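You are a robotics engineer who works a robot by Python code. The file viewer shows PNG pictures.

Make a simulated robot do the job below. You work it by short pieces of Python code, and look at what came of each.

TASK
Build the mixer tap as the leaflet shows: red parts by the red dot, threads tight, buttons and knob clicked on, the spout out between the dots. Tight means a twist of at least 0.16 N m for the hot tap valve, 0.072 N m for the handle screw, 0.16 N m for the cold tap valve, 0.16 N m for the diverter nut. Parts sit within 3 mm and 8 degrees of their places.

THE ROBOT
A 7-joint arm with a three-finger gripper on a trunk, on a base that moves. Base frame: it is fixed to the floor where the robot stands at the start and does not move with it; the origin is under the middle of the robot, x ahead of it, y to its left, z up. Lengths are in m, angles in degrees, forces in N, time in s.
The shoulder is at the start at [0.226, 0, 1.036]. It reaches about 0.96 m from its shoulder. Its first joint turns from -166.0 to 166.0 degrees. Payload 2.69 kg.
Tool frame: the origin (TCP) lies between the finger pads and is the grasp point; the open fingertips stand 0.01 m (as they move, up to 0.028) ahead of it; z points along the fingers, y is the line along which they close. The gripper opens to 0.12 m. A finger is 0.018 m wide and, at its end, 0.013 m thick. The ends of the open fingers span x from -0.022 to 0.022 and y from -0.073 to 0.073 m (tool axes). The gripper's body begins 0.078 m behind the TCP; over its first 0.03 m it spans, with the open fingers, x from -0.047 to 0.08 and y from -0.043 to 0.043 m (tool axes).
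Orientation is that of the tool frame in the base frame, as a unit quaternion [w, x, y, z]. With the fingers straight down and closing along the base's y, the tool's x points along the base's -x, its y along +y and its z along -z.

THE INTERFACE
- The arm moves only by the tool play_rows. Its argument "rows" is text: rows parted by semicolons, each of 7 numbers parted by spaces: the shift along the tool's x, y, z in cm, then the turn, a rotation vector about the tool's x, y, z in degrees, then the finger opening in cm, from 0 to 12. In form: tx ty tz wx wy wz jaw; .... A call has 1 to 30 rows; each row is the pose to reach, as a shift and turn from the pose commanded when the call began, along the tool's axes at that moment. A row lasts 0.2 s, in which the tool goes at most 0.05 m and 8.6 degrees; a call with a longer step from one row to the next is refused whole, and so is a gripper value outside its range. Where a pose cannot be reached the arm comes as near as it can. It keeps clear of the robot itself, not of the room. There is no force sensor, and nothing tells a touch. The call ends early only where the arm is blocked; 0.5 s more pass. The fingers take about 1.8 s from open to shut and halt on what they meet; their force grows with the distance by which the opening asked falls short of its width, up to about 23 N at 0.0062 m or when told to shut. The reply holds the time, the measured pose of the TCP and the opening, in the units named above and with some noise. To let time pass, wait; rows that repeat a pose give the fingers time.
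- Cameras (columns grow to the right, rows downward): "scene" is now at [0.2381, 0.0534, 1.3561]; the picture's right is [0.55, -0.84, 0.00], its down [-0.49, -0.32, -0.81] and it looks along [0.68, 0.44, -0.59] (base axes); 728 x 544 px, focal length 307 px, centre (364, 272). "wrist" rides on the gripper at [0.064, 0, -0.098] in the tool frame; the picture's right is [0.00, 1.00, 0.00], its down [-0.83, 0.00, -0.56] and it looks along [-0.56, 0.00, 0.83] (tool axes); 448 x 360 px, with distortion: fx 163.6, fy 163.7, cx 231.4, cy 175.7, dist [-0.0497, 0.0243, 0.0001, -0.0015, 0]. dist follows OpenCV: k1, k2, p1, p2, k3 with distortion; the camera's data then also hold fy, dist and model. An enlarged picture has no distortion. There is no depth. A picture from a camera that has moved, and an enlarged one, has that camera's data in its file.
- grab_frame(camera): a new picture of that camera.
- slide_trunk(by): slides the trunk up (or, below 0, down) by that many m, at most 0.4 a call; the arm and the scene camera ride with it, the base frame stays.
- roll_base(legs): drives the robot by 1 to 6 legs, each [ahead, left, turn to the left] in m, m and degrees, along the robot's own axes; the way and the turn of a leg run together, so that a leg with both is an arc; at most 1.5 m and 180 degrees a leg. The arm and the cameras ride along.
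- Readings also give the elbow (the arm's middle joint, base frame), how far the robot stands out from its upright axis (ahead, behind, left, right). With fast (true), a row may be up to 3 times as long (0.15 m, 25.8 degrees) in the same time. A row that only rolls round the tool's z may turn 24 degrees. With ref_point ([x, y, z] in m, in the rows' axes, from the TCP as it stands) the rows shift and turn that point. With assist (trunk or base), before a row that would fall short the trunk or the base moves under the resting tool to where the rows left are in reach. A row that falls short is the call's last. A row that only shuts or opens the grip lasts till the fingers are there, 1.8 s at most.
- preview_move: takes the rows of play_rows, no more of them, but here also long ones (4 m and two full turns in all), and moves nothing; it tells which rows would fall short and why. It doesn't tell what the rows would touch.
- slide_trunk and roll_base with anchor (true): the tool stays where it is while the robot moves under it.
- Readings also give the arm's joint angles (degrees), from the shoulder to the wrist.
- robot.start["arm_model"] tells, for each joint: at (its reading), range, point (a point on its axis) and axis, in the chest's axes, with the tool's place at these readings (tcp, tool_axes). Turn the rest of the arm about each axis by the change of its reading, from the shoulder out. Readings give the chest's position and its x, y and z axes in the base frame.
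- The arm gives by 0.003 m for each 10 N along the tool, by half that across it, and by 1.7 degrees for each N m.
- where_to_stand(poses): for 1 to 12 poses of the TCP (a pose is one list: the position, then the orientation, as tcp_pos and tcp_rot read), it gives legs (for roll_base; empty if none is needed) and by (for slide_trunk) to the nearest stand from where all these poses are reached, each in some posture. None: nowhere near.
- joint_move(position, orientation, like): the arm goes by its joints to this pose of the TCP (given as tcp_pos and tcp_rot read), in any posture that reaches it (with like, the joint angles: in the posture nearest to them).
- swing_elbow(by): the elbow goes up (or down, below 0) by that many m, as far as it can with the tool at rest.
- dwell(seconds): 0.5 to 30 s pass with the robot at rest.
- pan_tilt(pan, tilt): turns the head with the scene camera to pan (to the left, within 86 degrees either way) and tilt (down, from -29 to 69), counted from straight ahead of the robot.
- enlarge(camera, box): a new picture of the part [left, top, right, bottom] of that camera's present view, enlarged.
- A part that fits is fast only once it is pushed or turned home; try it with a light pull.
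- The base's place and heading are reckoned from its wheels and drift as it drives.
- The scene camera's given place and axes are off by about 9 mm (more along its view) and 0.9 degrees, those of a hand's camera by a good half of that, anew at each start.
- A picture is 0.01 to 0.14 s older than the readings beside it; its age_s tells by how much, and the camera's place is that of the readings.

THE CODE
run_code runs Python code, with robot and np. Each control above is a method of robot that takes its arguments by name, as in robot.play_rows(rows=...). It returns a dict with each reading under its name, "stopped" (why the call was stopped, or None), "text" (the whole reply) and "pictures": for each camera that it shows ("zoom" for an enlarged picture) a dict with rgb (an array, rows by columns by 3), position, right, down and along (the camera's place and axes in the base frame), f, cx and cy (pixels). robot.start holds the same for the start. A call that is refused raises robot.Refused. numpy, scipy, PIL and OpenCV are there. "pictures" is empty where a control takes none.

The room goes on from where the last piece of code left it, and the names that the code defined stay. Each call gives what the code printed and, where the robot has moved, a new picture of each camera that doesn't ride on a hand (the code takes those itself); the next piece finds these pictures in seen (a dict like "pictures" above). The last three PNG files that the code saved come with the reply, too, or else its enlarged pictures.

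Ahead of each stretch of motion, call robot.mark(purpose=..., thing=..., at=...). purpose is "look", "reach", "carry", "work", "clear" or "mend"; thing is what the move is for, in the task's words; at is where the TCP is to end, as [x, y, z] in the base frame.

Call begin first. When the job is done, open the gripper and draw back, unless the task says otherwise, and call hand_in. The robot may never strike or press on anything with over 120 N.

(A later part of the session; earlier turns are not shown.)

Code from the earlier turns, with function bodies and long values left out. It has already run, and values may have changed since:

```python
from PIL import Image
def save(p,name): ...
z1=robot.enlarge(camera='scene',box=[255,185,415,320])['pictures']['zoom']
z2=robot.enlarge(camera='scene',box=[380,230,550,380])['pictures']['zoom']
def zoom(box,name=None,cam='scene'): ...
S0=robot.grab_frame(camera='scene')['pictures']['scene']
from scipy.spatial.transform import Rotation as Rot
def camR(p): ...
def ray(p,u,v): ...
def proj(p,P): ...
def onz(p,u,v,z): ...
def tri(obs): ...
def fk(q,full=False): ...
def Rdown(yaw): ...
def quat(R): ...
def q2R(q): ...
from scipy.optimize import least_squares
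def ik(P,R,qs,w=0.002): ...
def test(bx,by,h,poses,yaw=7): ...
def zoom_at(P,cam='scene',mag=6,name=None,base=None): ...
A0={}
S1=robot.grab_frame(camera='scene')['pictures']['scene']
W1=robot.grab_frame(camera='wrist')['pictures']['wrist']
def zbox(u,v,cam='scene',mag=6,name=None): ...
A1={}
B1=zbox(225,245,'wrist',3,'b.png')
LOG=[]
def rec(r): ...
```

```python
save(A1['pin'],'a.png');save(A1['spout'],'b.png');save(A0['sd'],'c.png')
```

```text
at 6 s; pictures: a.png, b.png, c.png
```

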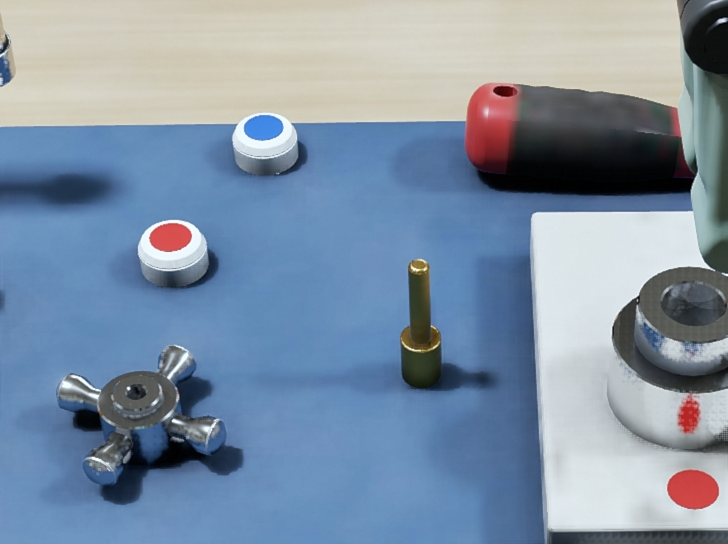

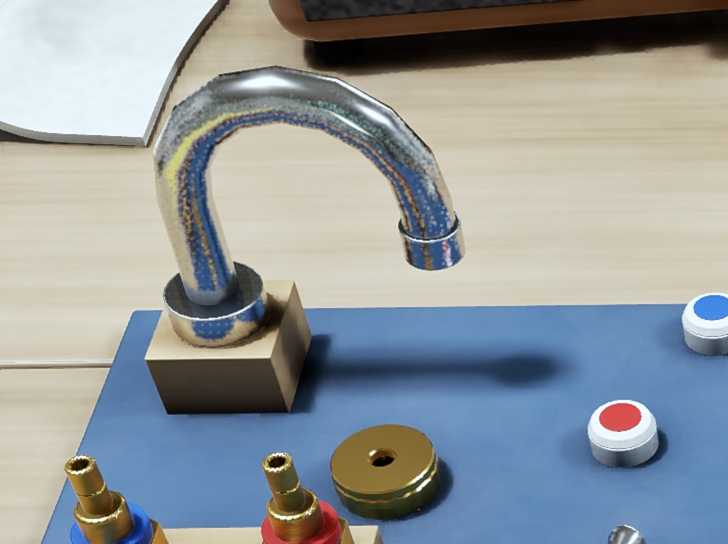

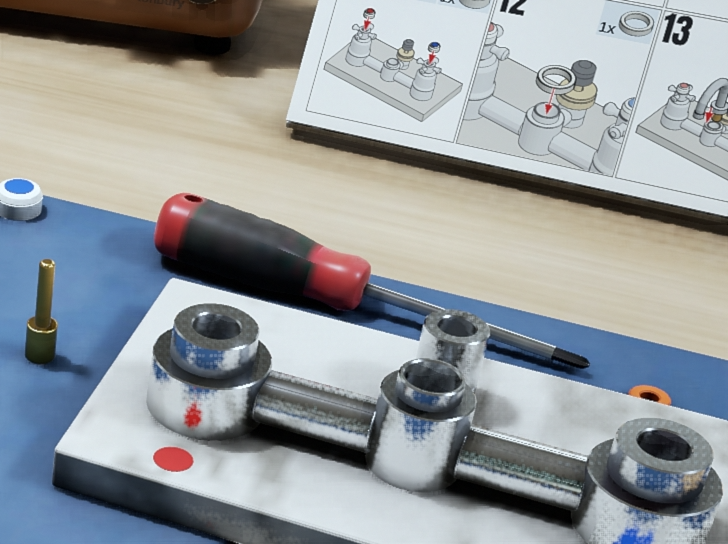

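```python
from scipy.ndimage import map_coordinates, gaussian_filter
from PIL import ImageDraw
def rays(p,uv):
    uv=np.atleast_2d(uv); d=np.c_[(uv[:,0]-p['cx'])/p['f'],(uv[:,1]-p['cy'])/p['f'],np.ones(len(uv))]@camR(p).T
    return d
def onzs(p,uv,z):
    d=rays(p,uv); o=np.array(p['position']); return o+d*((z-o[2])/d[:,2])[:,None]
def circ(C,r,th): return np.array(C)+np.c_[r*np.cos(th),r*np.sin(th),0*th]
def fitcirc(p,C,r,wins=(6,3,2),arc=None,fixr=False,n=90,sm=0.8):
    img=gaussian_filter(p['rgb'].astype(float),(sm,sm,0)); H,W=img.shape[:2]
    C=np.array(C,float); th=np.linspace(0,2*np.pi,n,endpoint=False) if arc is None else np.radians(np.concatenate([np.linspace(a,b,n//len(arc)) for a,b in arc]))
    for win in wins:
        uv=proj(p,circ(C,r,th)); t=proj(p,circ(C,r,th+1e-3))-uv; nn=np.c_[t[:,1],-t[:,0]]; nn/=np.linalg.norm(nn,axis=1)[:,None]
        ok=(uv[:,0]>win+2)&(uv[:,0]<W-win-2)&(uv[:,1]>win+2)&(uv[:,1]<H-win-2)
        if ok.sum()<10: return None
        uv,nn=uv[ok],nn[ok]
        s=np.arange(-win-1,win+1.01,0.25); X=uv[:,None,:]+s[None,:,None]*nn[:,None,:]
        v=np.stack([map_coordinates(img[...,c],[X[...,1]-.5,X[...,0]-.5],order=1) for c in range(3)],-1)
        g=np.linalg.norm(v[:,4:]-v[:,:-4],axis=-1); ss=s[2:-2]
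        k=np.argmax(g*np.exp(-(ss/(1.3*win))**2),1); k=np.clip(k,2,len(ss)-3); i=np.arange(len(k))
        a,b,c=g[i,k-2],g[i,k],g[i,k+2]; off=np.clip(0.5*(a-c)/np.minimum(a-2*b+c,-1e-6),-1,1)*0.5
        E=uv+(ss[k]+off)[:,None]*nn; wt=np.sqrt(np.clip(b/np.percentile(b,70),0,1))
        Q=onzs(p,E,C[2])[:,:2]; sc=1/np.abs(np.sum((onzs(p,E+nn,C[2])[:,:2]-Q)*(Q-C[:2])/np.linalg.norm(Q-C[:2],axis=1)[:,None],1)).clip(1e-6)
        f=lambda x:(np.linalg.norm(Q-x[:2]/1e3,axis=1)-(r if fixr else x[2]/1e3))*sc*wt
        so=least_squares(f,np.r_[C[:2],r]*1e3,loss='cauchy',f_scale=max(0.4,win/6)); C[:2]=so.x[:2]/1e3
        if not fixr: r=so.x[2]/1e3
    return dict(C=C,r=r,uv=proj(p,C),E=E,res=float(np.median(np.abs(so.fun))),inl=float(np.mean(np.abs(so.fun)<0.8)*ok.mean()))
def draw(p,circs=(),pts=(),lines=(),name=None,s=2,crop=None):
    im=Image.fromarray(p['rgb']); im=im.resize((im.width*s,im.height*s),Image.BICUBIC); d=ImageDraw.Draw(im); th=np.linspace(0,2*np.pi,49)
    for C,r in circs:
        for u,v in proj(p,circ(C,r,th))*s: d.ellipse([u-1.2,v-1.2,u+.2,v+.2],fill=(0,255,0))
    for P in pts:
        u,v=(proj(p,P) if len(P)==3 else np.array(P))*s; d.line([u-5,v,u+4,v],fill=(255,0,255)); d.line([u,v-5,u,v+4],fill=(255,0,255))
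    for L in lines: d.line([tuple(x) for x in proj(p,np.array(L))*s-.5],fill=(255,255,0))
    if crop is not None: im=im.crop([int(c*s) for c in crop])
    if name: im.save(name)
    return im
def sheet(ims,name,cols=6,sz=220):
    rows=(len(ims)+cols-1)//cols; S=Image.new('RGB',(cols*sz,rows*sz))
    for i,(t,im) in enumerate(ims):
        im=im.resize((sz,sz),Image.LANCZOS); ImageDraw.Draw(im).text((3,3),t,fill=(255,255,0)); S.paste(im,(i%cols*sz,i//cols*sz))
    S.save(name)
def tile(p,C,r,extra=()):
    uv=proj(p,circ(C,r,np.linspace(0,6.28,20))); c=uv.mean(0); h=max(np.abs(uv-c).max()*1.35,20)
    return draw(p,[(C,r)]+list(extra),crop=[c[0]-h,c[1]-h,c[0]+h,c[1]+h],s=3 if h<60 else 2)
# clicks: feature -> list of (picture,u,v), radius guess
clk=dict(rdot=([(A1['tap'],87,429),(A0['sd'],173,459)],.0075),bdot=([(A1['tap'],641,424),(z2,464,269)],.0075),
 bred=([(A1['pin'],171,237),(A0['pin'],299,250)],.0068),bblue=([(A1['pin'],264,127),(A0['pin'],403,209)],.0068),
 w1=([(A1['ring'],581,199),(A0['valves'],278,493)],.008),w2=([(A1['tap'],489,132),(A0['sd'],650,395)],.008),
 sp1=([(A1['ring'],129,139),(A0['valves'],53,378)],.008),sp2=([(A1['scr'],153,221),(z2,327,388)],.008),
 ring=([(A1['ring'],294,428),(z1,155,433)],.018),nut=([(A1['valves'],412,157),(A0['valves'],439,229)],.016),
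 hot=([(A1['tap'],87,243),(A0['sd'],216,325)],.015),cold=([(A1['tap'],646,239),(A0['sd'],663,444)],.015),
 div=([(A1['tap'],335,141),(A0['sd'],457,326)],.0115),mid=([(A1['tap'],369,234),(A0['sd'],432,376)],.011),
 sh1=([(A1['valves'],184,338),(A0['valves'],240,263)],.018),sh2=([(A1['scr'],454,98),(z2,496,374)],.018))
for n,(o,r_) in clk.items(): print(n,*tri(o))
```

```text
rdot [0.7942 0.2606 0.9075] [1.2, 1.2]
bdot [0.812  0.0912 0.9071] [1.2, 1.2]
bred [0.8985 0.4441 0.9029] [1.4, 1.4]
bblue [0.962  0.4219 0.9026] [1.7, 1.7]
w1 [0.675  0.4625 0.8921] [1.0, 1.0]
w2 [0.9658 0.1148 0.8924] [1.2, 1.2]
sp1 [0.6799 0.593  0.8967] [1.0, 1.0]
sp2 [0.686  0.1293 0.8967] [1.4, 1.4]
ring [0.6021 0.516  0.8933] [0.8, 0.8]
nut [0.8726 0.5226 0.9012] [1.4, 1.4]
hot [0.8335 0.2647 0.9479] [1.2, 1.2]
cold [0.8508 0.0958 0.9476] [1.4, 1.4]
div [0.8937 0.1854 0.9429] [1.4, 1.4]
mid [0.8427 0.18   0.9502] [1.2, 1.2]
sh1 [0.7645 0.5552 0.9251] [0.9, 0.9]
sh2 [0.714  0.0548 0.9255] [0.6, 0.6]
at 6 s; pictures: none, as the robot has not moved
```

```python
FE={n:dict(C=tri(o)[0],r=r_) for n,(o,r_) in clk.items()}
ST={}   # stops: given pose, camera kind, observations
def newstop(key,p,cam):
    ST[key]=dict(cam=cam,cp=np.array(p['position'],float),cR=Rot.from_matrix(camR(p)).as_matrix(),obs={},pics={}); return ST[key]
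def addobs(key,n,p,f):
    ST[key]['obs'][n]=dict(xy=np.array([(f['uv'][0]-p['cx'])/p['f'],(f['uv'][1]-p['cy'])/p['f']]),f=p['f'],ang=f.get('r',0)/np.linalg.norm(f['C']-p['position']) if 'C' in f else 0); ST[key]['pics'][n]=p
newstop('S0',S0,'scene');newstop('S1',S1,'scene');newstop('W1',W1,'wrist')
ims=[]
for n,(o,r_) in clk.items():
    out=[]
    for key,(p,u,v) in zip(('S1','S0'),o):
        f=fitcirc(p,onz(p,u,v,FE[n]['C'][2]),r_,wins=(5,3,2,2)); addobs(key,n,p,f); ims.append((key+n,tile(p,f['C'],f['r']))); out+=[round(f['r']*1e3,2),round(f['inl'],2)]
        if key=='S1': FE[n]['r']=f['r']
    print(n,out)
sheet(ims,'a.png',cols=8,sz=180)
```

```text
rdot [np.float64(7.95), 1.0, np.float64(7.9), 1.0]
bdot [np.float64(7.98), 1.0, np.float64(7.83), 1.0]
bred [np.float64(7.44), 1.0, np.float64(7.31), 1.0]
bblue [np.float64(7.45), 1.0, np.float64(7.3), 1.0]
w1 [np.float64(8.68), 1.0, np.float64(8.69), 1.0]
w2 [np.float64(8.67), 0.91, np.float64(8.11), 0.72]
sp1 [np.float64(8.23), 0.93, np.float64(8.26), 1.0]
sp2 [np.float64(8.35), 0.99, np.float64(8.41), 1.0]
ring [np.float64(18.21), 1.0, np.float64(18.3), 1.0]
nut [np.float64(17.64), 1.0, np.float64(17.63), 1.0]
hot [np.float64(16.86), 0.87, np.float64(16.77), 0.91]
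cold [np.float64(16.35), 0.81, np.float64(16.8), 0.89]
div [np.float64(12.99), 0.89, np.float64(12.53), 0.7]
mid [np.float64(11.82), 0.76, np.float64(11.36), 0.77]
sh1 [np.float64(18.06), 0.96, np.float64(18.01), 0.96]
sh2 [np.float64(17.91), 0.97, np.float64(17.88), 0.96]
at 6 s; pictures: a.png
```

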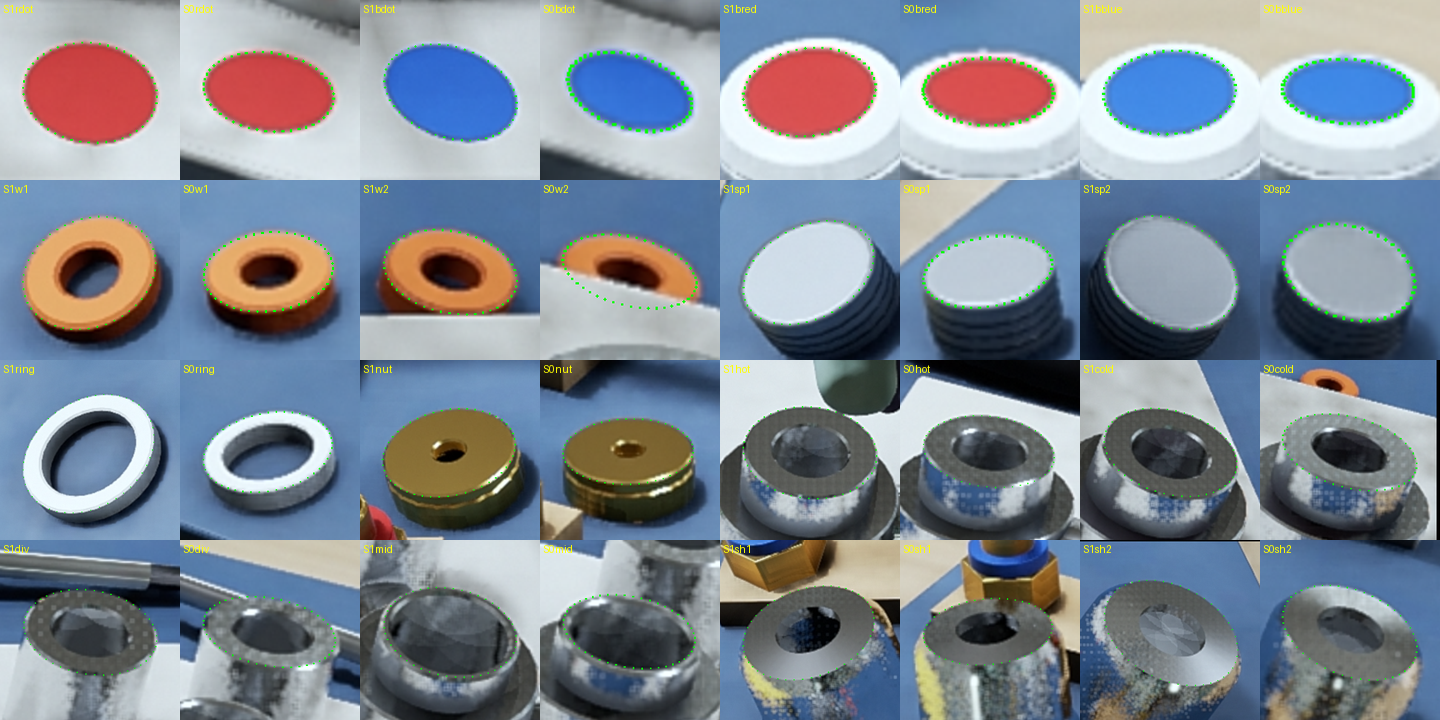

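```python
DD=dict(wrist=np.zeros(6),scene=np.zeros(6))  # mm, mrad, in the camera's axes
def apply(cp,cR,d): return cp+cR@(d[:3]/1e3), cR@Rot.from_rotvec(d[3:]/1e3).as_matrix()
def setpose(p,cp,cR):
    q=dict(p); q.update(position=cp,right=cR[:,0],down=cR[:,1],along=cR[:,2]); return q
def cal(p,cam): return setpose(p,*apply(np.array(p['position'],float),Rot.from_matrix(camR(p)).as_matrix(),DD[cam]))
def stoppose(key):
    s=ST[key]; return apply(*apply(s['cp'],s['cR'],DD[s['cam']]),s.get('n',np.zeros(6)))
def inst(key,p): return setpose(p,*stoppose(key))
EQ=[('rdot','bdot'),('sp1','sp2'),('w1','w2'),('hot','cold'),('bred','bblue'),('sh1','sh2')]
WT=dict(hot=.4,cold=.4,div=.4,mid=.3,w2=.5,sh1=.5,sh2=.5,sp1=.7,sp2=.7)
SN=[0.7,1.5]; EXTRA=[]
def bundle(verbose=True):
    keys=[k for k in ST if ST[k]['obs']]; fn=[n for n in FE if any(n in ST[k]['obs'] for k in keys)]; ix={n:i for i,n in enumerate(fn)}
    x0=np.r_[DD['wrist'],DD['scene'],np.concatenate([ST[k].get('n',np.zeros(6)) for k in keys]),np.concatenate([FE[n]['C']*1e3 for n in fn])]
    pre={k:(np.array([ix[n] for n in ST[k]['obs']]),np.array([o['xy'] for o in ST[k]['obs'].values()]),np.array([WT.get(n,1)*o.get('w',1)*o['f']/0.3 for n,o in ST[k]['obs'].items()])) for k in keys}
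    def f(x,parts=False):
        D=dict(wrist=x[:6],scene=x[6:12]); P=x[12+6*len(keys):].reshape(-1,3)/1e3; out=[]; pr=[x[:3]/4,x[3:6]/7,x[6:9]/7,x[9:12]/12]
        for j,k in enumerate(keys):
            s=ST[k]; n=x[12+6*j:18+6*j]; cp,cR=apply(*apply(s['cp'],s['cR'],D[s['cam']]),n); i,xy,w=pre[k]
            q=(P[i]-cp)@cR; out.append((q[:,:2]/q[:,2:]-xy)*w[:,None])
            if k=='S0': pr+=[cR@n[:3]/np.array([10,10,1]),cR@n[3:]/np.array([2,2,10])]
            else: pr+=[n[:3]/SN[0],n[3:]/SN[1]]
        pr.append(np.array([(P[ix[a],2]-P[ix[b],2])/0.0001 for a,b in EQ if a in ix and b in ix]))
        for g in EXTRA: pr.append(np.atleast_1d(g(D,{n:P[ix[n]] for n in fn})))
        if parts: return out
        o=np.concatenate([a.ravel() for a in out]); o=np.sign(o)*np.sqrt(4*np.log1p(o*o/4))
        return np.r_[o,np.concatenate(pr)]
    so=least_squares(f,x0,method='lm'); x=so.x; sd=np.sqrt(np.diag(np.linalg.inv(so.jac.T@so.jac)))
    DD['wrist'],DD['scene']=x[:6].copy(),x[6:12].copy()
    for j,k in enumerate(keys): ST[k]['n']=x[12+6*j:18+6*j].copy()
    for n in fn: FE[n]['C']=x[12+6*len(keys)+3*ix[n]:][:3]/1e3; FE[n]['sd']=sd[12+6*len(keys)+3*ix[n]:][:3]
    if verbose:
        print('Dw',x[:6].round(2),sd[:6].round(2),'Ds',x[6:12].round(2))
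        for k,o in zip(keys,f(x,True)): print(k,ST[k]['n'].round(2),{n:round(float(np.linalg.norm(e)*.3/WT.get(n,1)),1) for n,e in zip(ST[k]['obs'],o)})
def showFE():
    for n,e in FE.items(): print(n,(e['C']*1e3).round(2),round(e['r']*1e3,2),e.get('sd',np.zeros(3)).round(2))
del ST['S0']['obs']['w2']
ims=[]
for n,(u,v) in dict(rdot=(761,479),bdot=(521,476),w1=(1102,337),w2=(566,621),sp2=(576,289),sp1=(1296,368),bblue=(895,652),ring=(1286,205),hot=(764,552),cold=(515,550),div=(643,606),sh2=(436,332)).items():
    p=zbox(u/3,v/3,'wrist',6); f=fitcirc(p,onz(W1,u/3-.5,v/3-.5,FE[n]['C'][2]),FE[n]['r'],wins=(6,4,3,2)); addobs('W1',n,p,f); ims.append((n,tile(p,f['C'],f['r']))); print(n,round(f['r']*1e3,2),round(f['inl'],2),(f['C']-FE[n]['C'])*1e3)
sheet(ims,'a.png'); bundle(); showFE()
```

```text
rdot 7.37 1.0 [-3.5664 -3.1217  0.    ]
bdot 7.32 1.0 [-3.2902  9.5433  0.    ]
w1 8.08 1.0 [  2.2493 -17.3041   0.    ]
w2 7.95 1.0 [-14.0085   9.0874   0.    ]
sp2 7.71 1.0 [6.123 4.855 0.   ]
sp1 7.71 0.96 [  0.1145 -24.7487   0.    ]
bblue 6.88 1.0 [-16.0677 -12.4039   0.    ]
ring 17.06 0.99 [  5.7076 -20.415    0.    ]
hot 17.99 0.62 [-12.2198  -3.2797   0.    ]
cold 15.19 0.56 [-14.6518   9.8543   0.    ]
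div 11.63 0.88 [-12.7886   3.574    0.    ]
sh2 17.23 0.61 [ 3.6496 12.4699  0.    ]
Dw [ 0.52  2.99 -4.19  1.46 -8.91 -2.47] [3.47 3.49 3.64 3.58 3.38 4.67] Ds [-0.21  7.87 13.23 -1.09 -1.9  -9.96]
S0 [ 4.84  5.15 -7.67  0.13  0.3  -0.07] {'rdot': 0.1, 'bdot': 0.1, 'bred': 0.1, 'bblue': 0.1, 'w1': 0.1, 'sp1': 0.2, 'sp2': 0.2, 'ring': 0.1, 'nut': 0.1, 'hot': 0.6, 'cold': 0.6, 'div': 0.2, 'mid': 0.4, 'sh1': 0.4, 'sh2': 0.7}
S1 [-0.03  0.2   0.27 -0.08 -0.11 -0.05] {'rdot': 0.1, 'bdot': 0.1, 'bred': 0.1, 'bblue': 0.1, 'w1': 0.1, 'w2': 0.2, 'sp1': 0.1, 'sp2': 0.1, 'ring': 0.1, 'nut': 0.0, 'hot': 0.3, 'cold': 0.7, 'div': 0.2, 'mid': 0.3, 'sh1': 0.2, 'sh2': 0.6}
W1 [ 0.01  0.09 -0.13  0.07 -0.41 -0.11] {'rdot': 0.2, 'bdot': 0.1, 'w1': 0.0, 'w2': 0.2, 'sp2': 0.1, 'sp1': 0.2, 'bblue': 0.2, 'ring': 0.1, 'hot': 8.4, 'cold': 16.1, 'div': 0.3, 'sh2': 0.8}
rdot [805.47 260.95 883.33] 7.95 [6.07 3.87 7.08]
bdot [825.65  88.   883.33] 7.98 [6.49 4.21 7.08]
bred [911.83 449.95 876.48] 7.44 [7.82 6.07 7.12]
bblue [977.   427.69 876.49] 7.45 [8.96 5.93 7.12]
w1 [681.08 465.7  867.12] 8.68 [4.41 6.01 7.39]
w2 [983.49 112.93 867.12] 8.67 [9.48 4.38 7.39]
sp1 [684.36 597.97 872.57] 8.23 [4.67 8.11 7.31]
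sp2 [696.68 125.42 872.55] 8.35 [4.56 3.77 7.31]
ring [605.69 518.65 870.3 ] 18.21 [3.71 6.78 7.4 ]
nut [882.61 528.9  875.46] 17.64 [7.45 7.21 7.16]
hot [845.23 265.79 924.2 ] 16.86 [6.69 3.98 6.46]
cold [865.95  92.71 924.2 ] 16.35 [7.11 4.24 6.46]
div [907.87 185.65 919.71] 12.99 [7.76 3.92 6.52]
mid [855.28 179.39 928.22] 11.82 [6.92 3.81 6.43]
sh1 [770.76 560.36 901.28] 18.06 [5.79 7.62 6.86]
sh2 [725.89  50.1  901.29] 17.91 [5.01 4.45 6.86]
at 6 s; pictures: a.png
```

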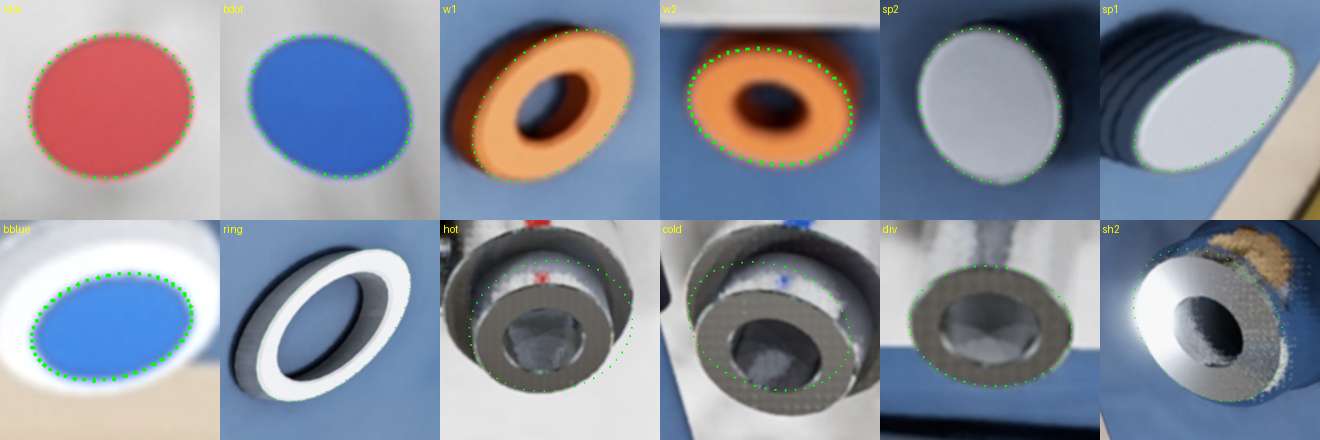

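```python
for n in('hot','cold'):
    p=inst('W1',ST['W1']['pics'][n]); f=fitcirc(p,FE[n]['C'],0.017,wins=(3,2,2)); addobs('W1',n,p,f)
bundle(False)
def up(p,name,s=2): Image.fromarray(p['rgb']).resize((p['rgb'].shape[1]*s,p['rgb'].shape[0]*s),Image.BICUBIC).save(name)
F1=zbox(335,190,'wrist',3.2); up(F1,'a.png'); F2=zbox(135,190,'wrist',4); up(F2,'b.png'); F3=zbox(535,195,'scene',6,'c.png')
```

```text
at 6 s; pictures: a.png, b.png, c.png
```

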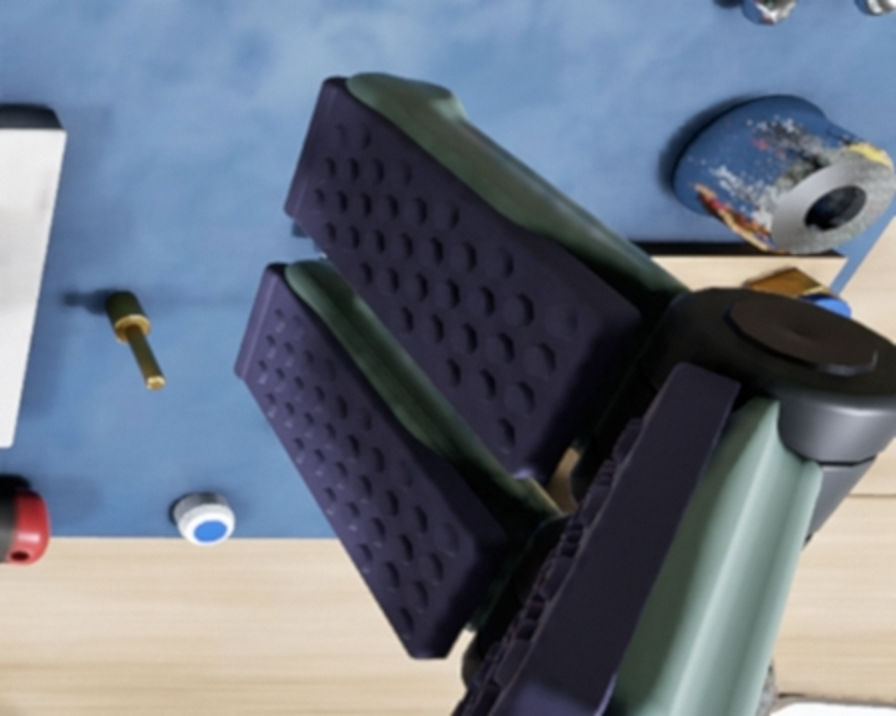

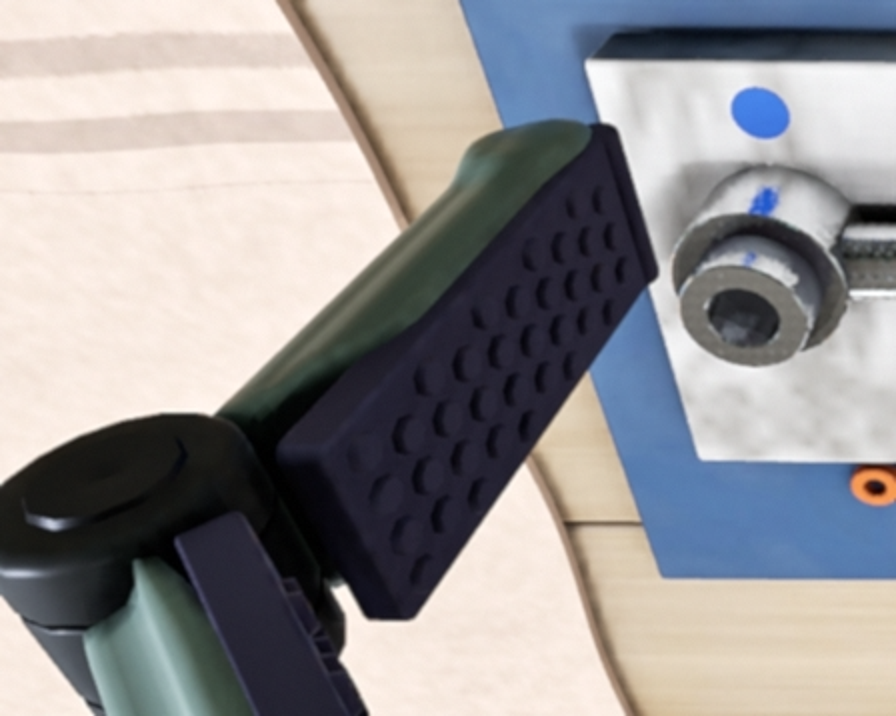

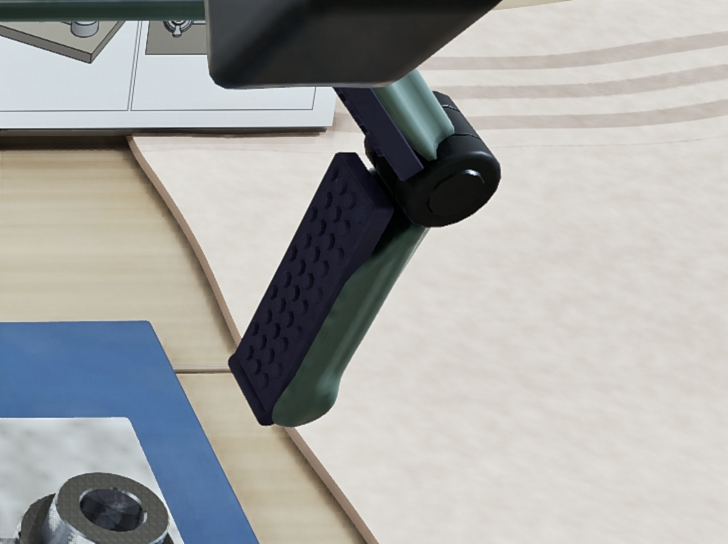

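```python
XN_p=np.array([0.064,0,-0.098]); a=np.radians(33.8); XN_R=np.array([[0,1,0],[-np.cos(a),0,-np.sin(a)],[-np.sin(a),0,np.cos(a)]]).T
def ony(p,u,v,y):
    o,d=ray(p,u,v); return o+d*(y-o[1])/d[1]
for lab,(cp,cR) in (('nominal',(XN_p,XN_R)),('cal',apply(XN_p,XN_R,DD['wrist']))):
    print(lab)
    for p,y,pts in ((F1,.06,[(325,77),(286,212),(641,316),(520,476),(268,265),(235,373),(505,540),(412,657)]),(F2,-.06,[(614,126),(657,278),(315,458),(412,617)])):
        for u,v in pts: print((ony(setpose(p,cp,cR),u/2,v/2,y)*1e3).round(1))
```

```text
nominal
[18.7 60.   8.4]
[ 1.5 60.   7.7]
[ 21.5  60.  -40.6]
[  3.5  60.  -38.4]
[-6.5 60.   8. ]
[-23.9  60.    7.7]
[ -2.3  60.  -40.1]
[-21.6  60.  -37.7]
[  2.7 -60.   15. ]
[-15.7 -60.   14.6]
[  4.7 -60.  -35.1]
[-12.4 -60.  -34.1]
cal
[18.1 60.   4.8]
[ 0.6 60.   4.2]
[ 21.2  60.  -45.1]
[  3.1  60.  -42.8]
[-7.4 60.   4.5]
[-25.   60.    4.4]
[ -2.7  60.  -44.5]
[-22.2  60.  -42. ]
[  3.5 -60.    8.2]
[-14.7 -60.    7.7]
[  5.  -60.  -40.9]
[-12. -60. -40.]
at 6 s; pictures: none, as the robot has not moved
```

```python
FING=[]
for p,pts in ((F1,[((325,77),(21.7,60.3,9.7)),((286,212),(4.3,60.3,9.7)),((268,265),(-4.3,60.3,9.7)),((235,373),(-21.7,60.3,9.7))]),(F2,[((614,126),(8.7,-60.3,9.7)),((657,278),(-8.7,-60.3,9.7))])):
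    for (u,v),P in pts: FING.append((np.array([(u/2-p['cx'])/p['f'],(v/2-p['cy'])/p['f']]),np.array(P)/1e3))
XG=[XN_p.copy(),XN_R.copy()]
def fingres(D,P):
    cp,cR=apply(XG[0],XG[1],D['wrist']); q=(np.array([b for a,b in FING])-cp)@cR
    return ((q[:,:2]/q[:,2:]-np.array([a for a,b in FING]))*q[:,2:]/0.0008).ravel()
EXTRA[:]=[fingres]; bundle(); print(fingres(DD,None)*.8); showFE()
ims=[]
for n,r_ in dict(hot=.0095,cold=.0095,div=.0075,mid=.0105).items():
    for k in ('S1','W1'):
        if n in ST[k]['pics']:
            p=inst(k,ST[k]['pics'][n]); f=fitcirc(p,FE[n]['C'],r_,wins=(3,2,2)); ims.append((k+n,tile(p,f['C'],FE[n]['r'],[(f['C'],f['r'])]))); print(n,k,round(f['r']*1e3,2),(f['C']-FE[n]['C'])*1e3)
sheet(ims,'a.png',cols=4,sz=330)
pa,pb=inst('S1',A1['pin']),inst('S0',A0['pin'])
for a_,b_ in (((419,264),(431,285)),((421,336),(426,346))): print(tri([(pa,*a_),(pb,*b_)]))
draw(pa,crop=[370,245,470,400],s=6,name='b.png');
```

```text
Dw [-0.34 -2.51 -4.34  2.07 -9.25 -2.25] [0.55 0.55 0.71 3.46 2.84 3.5 ] Ds [ 2.08 12.08 14.92 -1.55 -1.89 -9.57]
S0 [ 2.5   4.4  -6.84  0.22  0.22  0.08] {'rdot': 0.1, 'bdot': 0.0, 'bred': 0.1, 'bblue': 0.1, 'w1': 0.1, 'sp1': 0.1, 'sp2': 0.2, 'ring': 0.1, 'nut': 0.1, 'hot': 0.1, 'cold': 0.4, 'div': 0.2, 'mid': 0.3, 'sh1': 0.4, 'sh2': 0.7}
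S1 [ 0.01  0.29  0.32 -0.14 -0.06 -0.12] {'rdot': 0.1, 'bdot': 0.1, 'bred': 0.1, 'bblue': 0.1, 'w1': 0.1, 'w2': 0.2, 'sp1': 0.1, 'sp2': 0.0, 'ring': 0.1, 'nut': 0.1, 'hot': 0.3, 'cold': 0.7, 'div': 0.2, 'mid': 0.3, 'sh1': 0.2, 'sh2': 0.7}
W1 [ 0.03  0.15 -0.14 -0.07 -0.39 -0.04] {'rdot': 0.1, 'bdot': 0.1, 'w1': 0.0, 'w2': 0.2, 'sp2': 0.1, 'sp1': 0.2, 'bblue': 0.1, 'ring': 0.1, 'hot': 0.3, 'cold': 0.3, 'div': 0.3, 'sh2': 0.9}
[ 0.0886  0.2583 -0.0623 -0.3496 -0.0275  0.1814  0.0858 -0.3828 -0.0857  0.3609 -0.0591 -0.3598]
rdot [799.23 258.71 883.6 ] 7.95 [2.88 1.38 4.67]
bdot [819.13  87.56 883.6 ] 7.98 [3.25 1.79 4.67]
bred [904.56 445.69 876.77] 7.44 [4.38 3.99 4.66]
bblue [968.99 423.63 876.77] 7.45 [5.36 3.79 4.66]
w1 [676.19 461.31 867.7 ] 8.68 [1.63 4.09 4.98]
w2 [975.1  112.25 867.7 ] 8.67 [5.93 1.87 4.98]
sp1 [679.5  592.2  873.06] 8.23 [2.   6.04 4.91]
sp2 [691.51 124.64 873.04] 8.35 [1.63 1.3  4.91]
ring [601.63 513.73 870.87] 18.21 [1.55 4.87 5.02]
nut [875.63 523.8  875.82] 17.64 [4.12 5.1  4.7 ]
hot [839.27 263.39 923.59] 16.86 [3.4  1.49 4.09]
cold [859.47  92.24 923.59] 16.35 [3.76 1.79 4.09]
div [900.61 184.16 919.51] 12.99 [4.33 1.19 4.14]
mid [848.55 177.97 927.96] 11.82 [3.65 1.08 4.09]
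sh1 [765.   554.96 901.42] 18.06 [2.8  5.57 4.49]
sh2 [720.41  50.09 901.43] 17.91 [2.01 2.24 4.5 ]
hot S1 9.55 [-0.0472 -0.0221  0.    ]
hot W1 9.58 [-0.1091 -0.0918  0.    ]
cold S1 9.5 [-0.3727  0.0943  0.    ]
cold W1 9.53 [-0.0395  0.1463  0.    ]
div S1 7.5 [-0.2722 -0.002   0.    ]
div W1 7.53 [ 0.1704 -0.3629  0.    ]
mid S1 10.55 [-0.9091  0.2933  0.    ]
(array([0.8587, 0.3508, 0.9141]), [0.3, 0.3])
(array([0.8585, 0.3507, 0.8822]), [0.3, 0.3])
at 6 s; pictures: a.png, b.png
```

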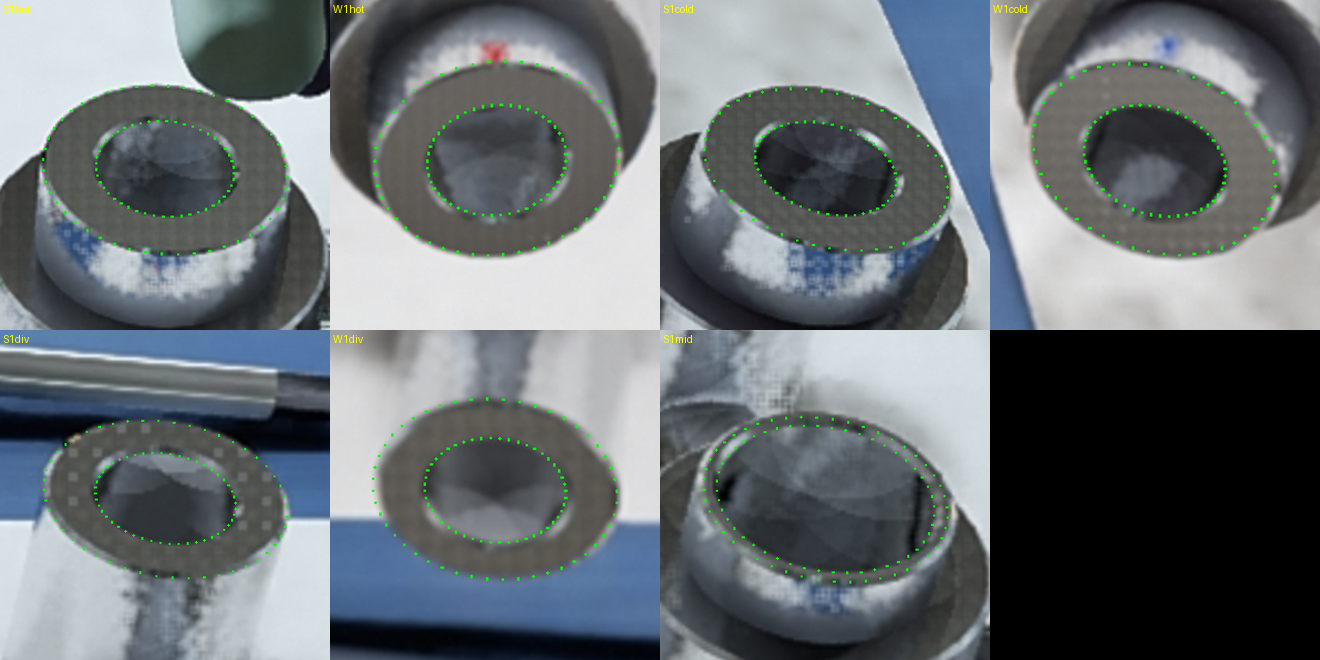

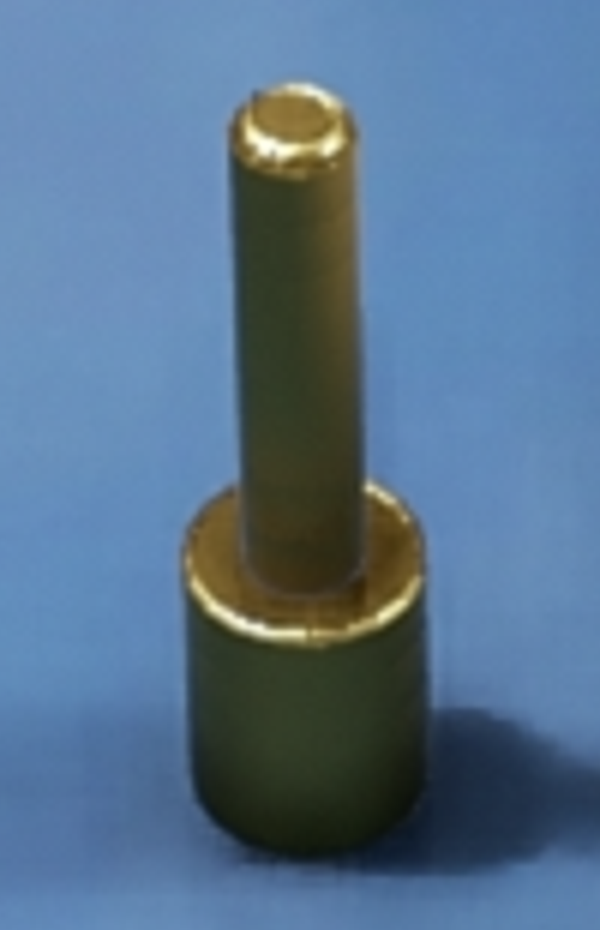

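```python
from scipy.spatial.transform import Slerp
CMD=dict(P=np.array([0.7073,0.2033,1.0955]),R=Rdown(7.16),yaw=7.16,jaw=0.12)
def rowtext(poses,P0=None,R0=None):
    P0=CMD['P'] if P0 is None else P0; R0=CMD['R'] if R0 is None else R0
    return '; '.join(' '.join('%.4f'%v for v in np.r_[R0.T@(P-P0)*100,Rot.from_matrix(R0.T@R).as_rotvec(degrees=True),j*100]) for P,R,j in poses)
def yawof(R): return np.degrees(np.arctan2(-R[1,0],-R[0,0]))
def play(poses,quiet=False,**kw):
    while poses:
        n=len(poses) if len(poses)<=30 else min(30,(len(poses)+1)//2)
        # keep each call's turn under 180 degrees
        acc=0;Rp=CMD['R']
        for i,(P,R,j) in enumerate(poses[:n]):
            acc+=np.degrees(Rot.from_matrix(Rp.T@R).magnitude());Rp=R
            if acc>179.5 and not kw.get('_long'): n=i;break
        ch,poses=poses[:n],poses[n:]
        r=robot.play_rows(rows=rowtext(ch),**{k:v for k,v in kw.items() if k[0]!='_'})
        for P,R,j in ch: CMD['yaw']+=(yawof(R)-CMD['yaw']+180)%360-180
        CMD.update(P=np.array(ch[-1][0]),R=ch[-1][1],jaw=ch[-1][2])
        e=rec(r); e.update(CP=CMD['P'].copy(),CR=CMD['R'].copy(),stopped=r['stopped'],text=r['text']); 
        if r['stopped']: print('STOPPED',r['text']); break
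    if not quiet: report(e)
    return r
def report(e):
    Rt=e['cR']@XG[1].T; pt=e['cp']-Rt@XG[0]
    print('t',e['t'],'cmd',(e['CP']*1e3).round(1),'yaw %.1f'%CMD['yaw'],'err',((e['p']-e['CP'])*1e3).round(1),'camerr',((pt-e['CP'])*1e3).round(1),'rot',Rot.from_matrix(Rt@e['CR'].T).as_rotvec(degrees=True).round(2),'w %.1f'%(e['w']*1e3),'q',e['q'])
def plan(wps,blend=0.03,vmax=0.04,acc=0.014,wmax=8.2,start=None):
    """wps: (P, yaw, jaw, step); flowing path through them"""
    s0=start or CMD; K=[np.r_[s0['P'],s0['yaw'],s0['jaw']]]+[np.r_[w[0],w[1],w[2]] for w in wps]; V=[w[3] if len(w)>3 else vmax for w in wps]
    L=[max(np.linalg.norm(K[i+1][:3]-K[i][:3]),1e-6) for i in range(len(wps))]; D=[];Vs=[]
    for i in range(len(wps)):
        a=0 if i==0 else min(blend,L[i]/2,L[i-1]/2)/L[i]; b=0 if i==len(wps)-1 else min(blend,L[i]/2,L[i+1]/2)/L[i]
        for t in np.linspace(a,1-b,120): D.append(K[i]+(K[i+1]-K[i])*t);Vs.append(V[i])
        if b:
            A=D[-1];B=K[i+1];C=K[i+1]+(K[i+2]-K[i+1])*b*L[i]/L[i+1]
            for t in np.linspace(0,1,40)[1:-1]: D.append((1-t)**2*A+2*t*(1-t)*B+t*t*C);Vs.append(V[i]*(1-t)+V[i+1]*t)
    D=np.array(D);dl=np.linalg.norm(np.diff(D[:,:3],axis=0),axis=1); dy=np.abs(np.diff(D[:,3])); ds=np.maximum(np.maximum(dl,dy/wmax*np.array(Vs[1:])),1e-9)
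    v=np.array(Vs,float); v[0]=min(v[0],acc*.5); v[-1]=min(v[-1],acc*.3)
    for i in range(1,len(v)): v[i]=min(v[i],np.sqrt(v[i-1]**2+2*acc*ds[i-1]))
    for i in range(len(v)-2,-1,-1): v[i]=min(v[i],np.sqrt(v[i+1]**2+2*acc*ds[i]))
    T=np.r_[0,np.cumsum(np.maximum(ds/((v[1:]+v[:-1])/2),dy/wmax))]; n=max(1,int(np.ceil(T[-1])))
    out=np.array([np.interp(np.linspace(0,T[-1],n+1)[1:],T,D[:,k]) for k in range(5)]).T
    return [(o[:3],Rdown(o[3]),o[4]) for o in out]
def go(*wps,**kw): return play(plan(list(wps),**kw))
def off(yaw,x=0,y=0,z=0): return Rdown(yaw)@np.array([x,y,z],float)
def shot(cam='wrist'): return robot.grab_frame(camera=cam)['pictures'][cam]
PIN=np.array([0.8586,0.3507,0.9141]); Y=-20
P=PIN-off(Y,.0065)+[0,0,0.028+0.035]
pl=plan([(P+[0,0,.03],Y,.03),(P,Y,.03,.02)]); print(len(pl)); print(robot.preview_move(rows=rowtext(pl))['text'])
robot.mark(purpose='reach',thing='diverter pin',at=list(PIN+[0,0,.016]))
r=play(pl); print(r['text'])
up(shot(),'w.png',3)
```

```text
9
every row is in reach
t 7.9 cmd [864.7 348.5 977.1] yaw -20.0 err [ 1.3 -1.  -0.8] camerr [ 1.6 -0.7 -0.1] rot [0.09 0.06 0.55] w 29.4 q [  56.9  112.   -80.1  104.6  -66.1   93.3 -102.8]
t: 7.9
tcp_pos: [0.866, 0.3475, 0.9763]
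tcp_rot: [0.0, 0.171, 0.985, 0.0]
width: 0.0294
joint angles: [56.9, 112.0, -80.1, 104.6, -66.1, 93.3, -102.8]
elbow: [0.6469, 0.0624, 1.1758]
joints allow a turn about the tool's z of: [280.0, -70.0]
trunk travel left (down, up): [-0.613, 0.0]
robot x, y, heading: [0.18, 0.265, 7.2]
stands out: [0.741, 0.306, 0.306, 0.333]
chest position: [0.3063, 0.2799, 1.0344]
chest axes: [[0.9922, 0.1246, 0.0001], [-0.1246, 0.9922, 0.0001], [-0.0001, -0.0001, 1.0]]
head pan, tilt: [-1.9, 50.0]
at 8 s; pictures: scene, w.png
```

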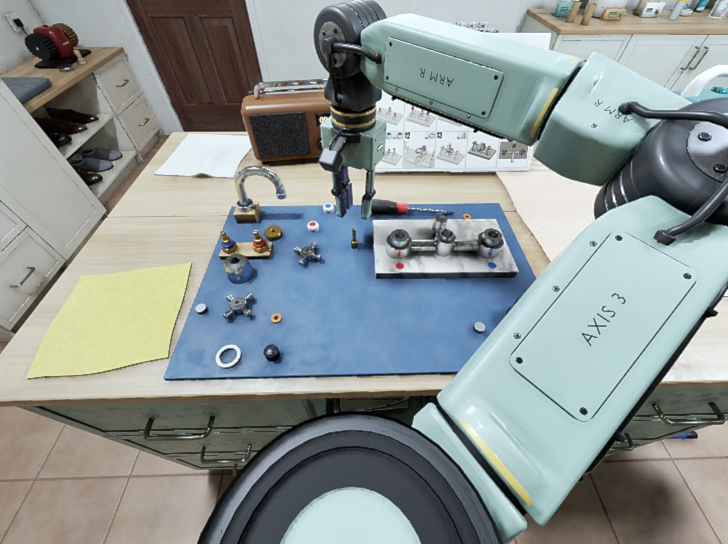

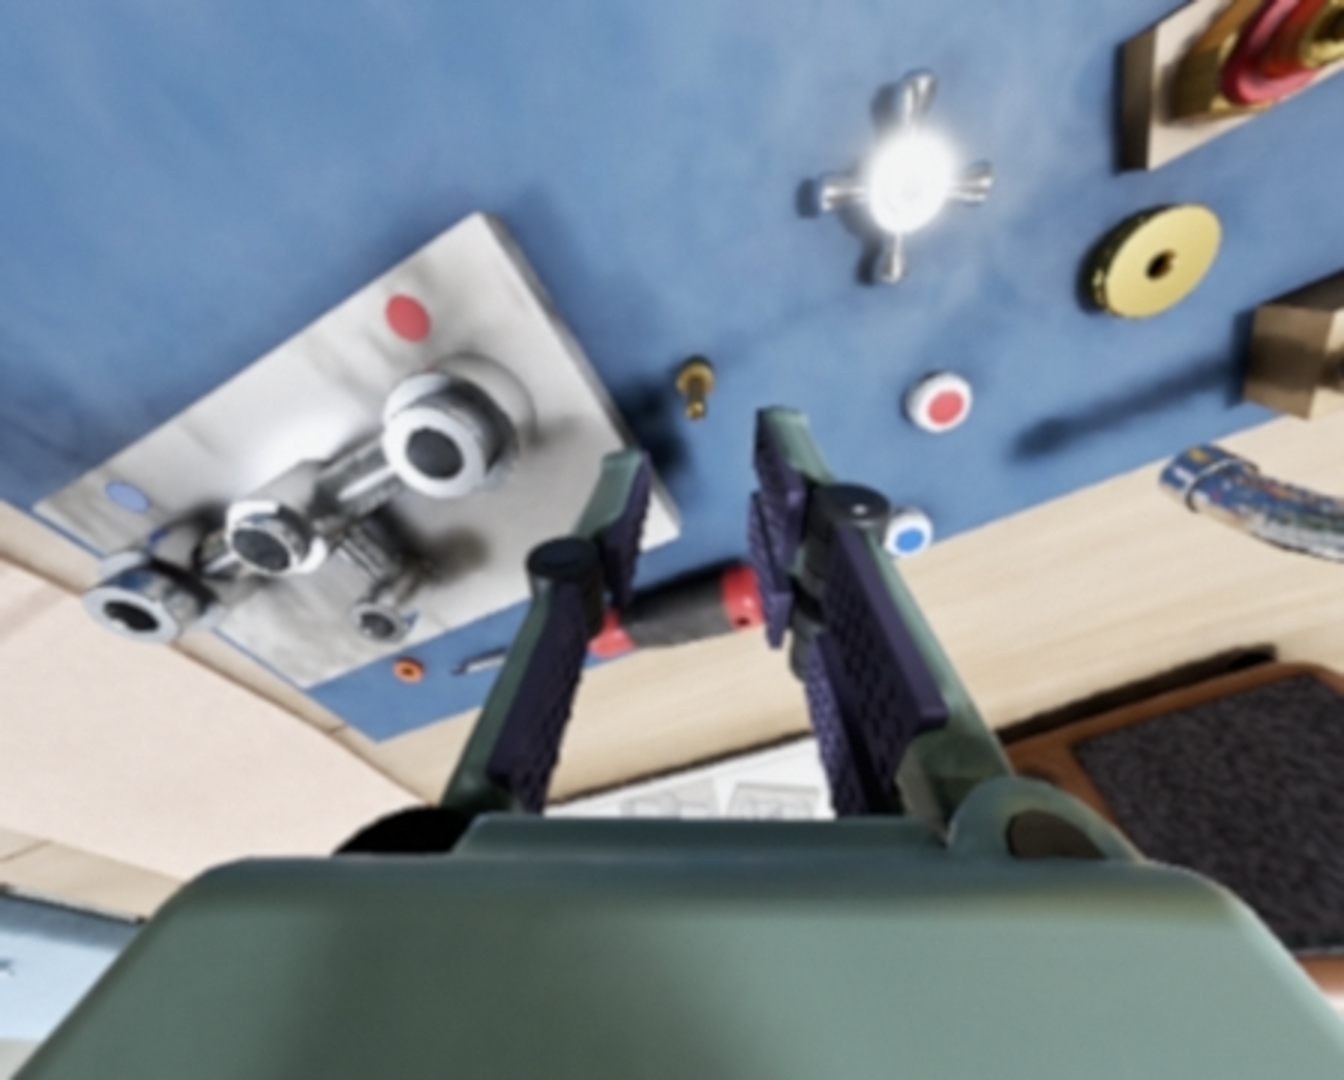

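```python
def wz(P,r,base,cam='wrist'):
    uv=proj(base,circ(P,r,np.linspace(0,6.28,16))); c=(uv.max(0)+uv.min(0))/2; h=(uv.max(0)-uv.min(0)).max()
    H=base['rgb'].shape[0]; return zbox(c[0],c[1],cam,float(np.clip(H*0.6/h,1.5,6)))
def pnp(key):
    s=ST[key]; ns=list(s['obs']); P=np.array([FE[n]['C'] for n in ns]); xy=np.array([s['obs'][n]['xy'] for n in ns]); w=np.array([WT.get(n,1)*s['obs'][n]['f']/0.3 for n in ns]); b=apply(s['cp'],s['cR'],DD[s['cam']])
    def f(n):
        cp,cR=apply(*b,n); q=(P-cp)@cR; o=((q[:,:2]/q[:,2:]-xy)*w[:,None]).ravel(); return np.r_[np.sign(o)*np.sqrt(4*np.log1p(o*o/4)),n[:3]/SN[0],n[3:]/SN[1]]
    s['n']=least_squares(f,s.get('n',np.zeros(6)),method='lm').x
    cp,cR=stoppose(key); q=(P-cp)@cR; return {n:round(float(np.linalg.norm(e))*s['obs'][n]['f'],1) for n,e in zip(ns,q[:,:2]/q[:,2:]-xy)}
def observe(key,first,rest=(),name='a.png',big=(16,10,5,3,2),arcs={}):
    W=shot(); s=newstop(key,W,'wrist'); s['log']=LOG[-1]; s['full']=W; ims=[]
    for grp,wins in ((first,big),(rest,(5,3,2,2))):
        for n in grp:
            p0=wz(FE[n]['C'],FE[n]['r'],inst(key,W)); p=inst(key,p0)
            f=fitcirc(p,FE[n]['C'],FE[n]['r'],wins=wins[:-2],fixr=True,arc=arcs.get(n))
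            if f: f=fitcirc(p,f['C'],FE[n]['r'],wins=wins[-2:],arc=arcs.get(n))
            if f is None: print(n,'not seen'); continue
            good=f['inl']>0.6 and abs(f['r']/FE[n]['r']-1)<0.06
            ims.append(('%s %.2f %.2f %s'%(n,f['r']*1e3,f['inl'],'' if good else 'BAD'),tile(p,f['C'],f['r'])))
            if good: addobs(key,n,p0,dict(f)); pnp(key)
    if s['obs']: print(key,pnp(key),s['n'].round(2))
    if name and ims: sheet(ims,name)
    return s
observe('W2',['bred','rdot','bblue','w2'],['bdot','nut','hot','cold','div'])
bundle(); showFE()
F4=zbox(232,165,'wrist',4); up(F4,'b.png')
```

```text
W2 {'bred': 1.0, 'rdot': 0.1, 'bblue': 0.2, 'w2': 0.2, 'bdot': 0.1, 'nut': 0.5, 'hot': 1.3, 'cold': 1.1, 'div': 5.2} [ 1.49 -1.4   3.19 -1.52 -0.13  2.29]
Dw [-0.51 -2.73 -4.37  0.41 -8.4  -1.78] [0.49 0.39 0.7  1.67 2.12 2.7 ] Ds [  3.53  11.03  16.75  -0.65  -2.85 -10.22]
S0 [ 2.58  3.7  -4.78  0.22  0.31  0.02] {'rdot': 0.1, 'bdot': 0.0, 'bred': 0.1, 'bblue': 0.0, 'w1': 0.1, 'sp1': 0.1, 'sp2': 0.3, 'ring': 0.1, 'nut': 0.2, 'hot': 0.3, 'cold': 0.4, 'div': 1.0, 'mid': 0.4, 'sh1': 0.3, 'sh2': 0.9}
S1 [ 0.02  0.02  0.14 -0.14 -0.1  -0.09] {'rdot': 0.2, 'bdot': 0.1, 'bred': 0.3, 'bblue': 0.1, 'w1': 0.1, 'w2': 0.2, 'sp1': 0.2, 'sp2': 0.1, 'ring': 0.1, 'nut': 0.2, 'hot': 0.6, 'cold': 0.6, 'div': 0.6, 'mid': 0.3, 'sh1': 0.2, 'sh2': 0.7}
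W1 [ 0.19  0.86 -0.82  0.29 -0.34 -1.16] {'rdot': 0.1, 'bdot': 0.0, 'w1': 0.0, 'w2': 0.2, 'sp2': 0.2, 'sp1': 0.2, 'bblue': 0.1, 'ring': 0.2, 'hot': 0.2, 'cold': 0.3, 'div': 0.4, 'sh2': 0.9}
W2 [-0.27 -0.7   0.67 -0.46 -0.08  1.17] {'bred': 0.2, 'rdot': 0.1, 'bblue': 0.1, 'w2': 0.1, 'bdot': 0.1, 'nut': 0.1, 'hot': 0.5, 'cold': 0.1, 'div': 0.4}
rdot [797.94 258.39 887.86] 7.95 [0.76 0.62 1.21]
bdot [817.81  89.   887.86] 7.98 [0.99 0.92 1.21]
bred [901.8  443.39 881.43] 7.44 [1.12 0.92 1.27]
bblue [965.68 421.76 881.43] 7.45 [1.27 0.95 1.27]
w1 [675.95 458.77 872.13] 8.68 [0.91 1.05 1.27]
w2 [972.3  113.56 872.13] 8.67 [1.33 1.05 1.27]
sp1 [679.11 588.37 877.44] 8.23 [1.21 1.44 1.28]
sp2 [691.42 125.6  877.41] 8.35 [0.87 0.89 1.27]
ring [602.11 510.59 875.19] 18.21 [1.08 1.31 1.28]
nut [873.27 520.88 880.42] 17.64 [1.19 1.12 1.25]
hot [837.58 262.97 927.58] 16.86 [0.81 0.63 1.11]
cold [857.56  93.68 927.59] 16.35 [1.03 0.93 1.11]
div [899.27 184.68 922.58] 12.99 [1.   0.78 1.13]
mid [846.81 178.5  931.81] 11.82 [1.32 0.76 1.37]
sh1 [763.88 551.67 905.45] 18.06 [1.21 1.29 1.24]
sh2 [720.07  51.86 905.46] 17.91 [1.02 1.07 1.24]
at 8 s; pictures: a.png, b.png
```

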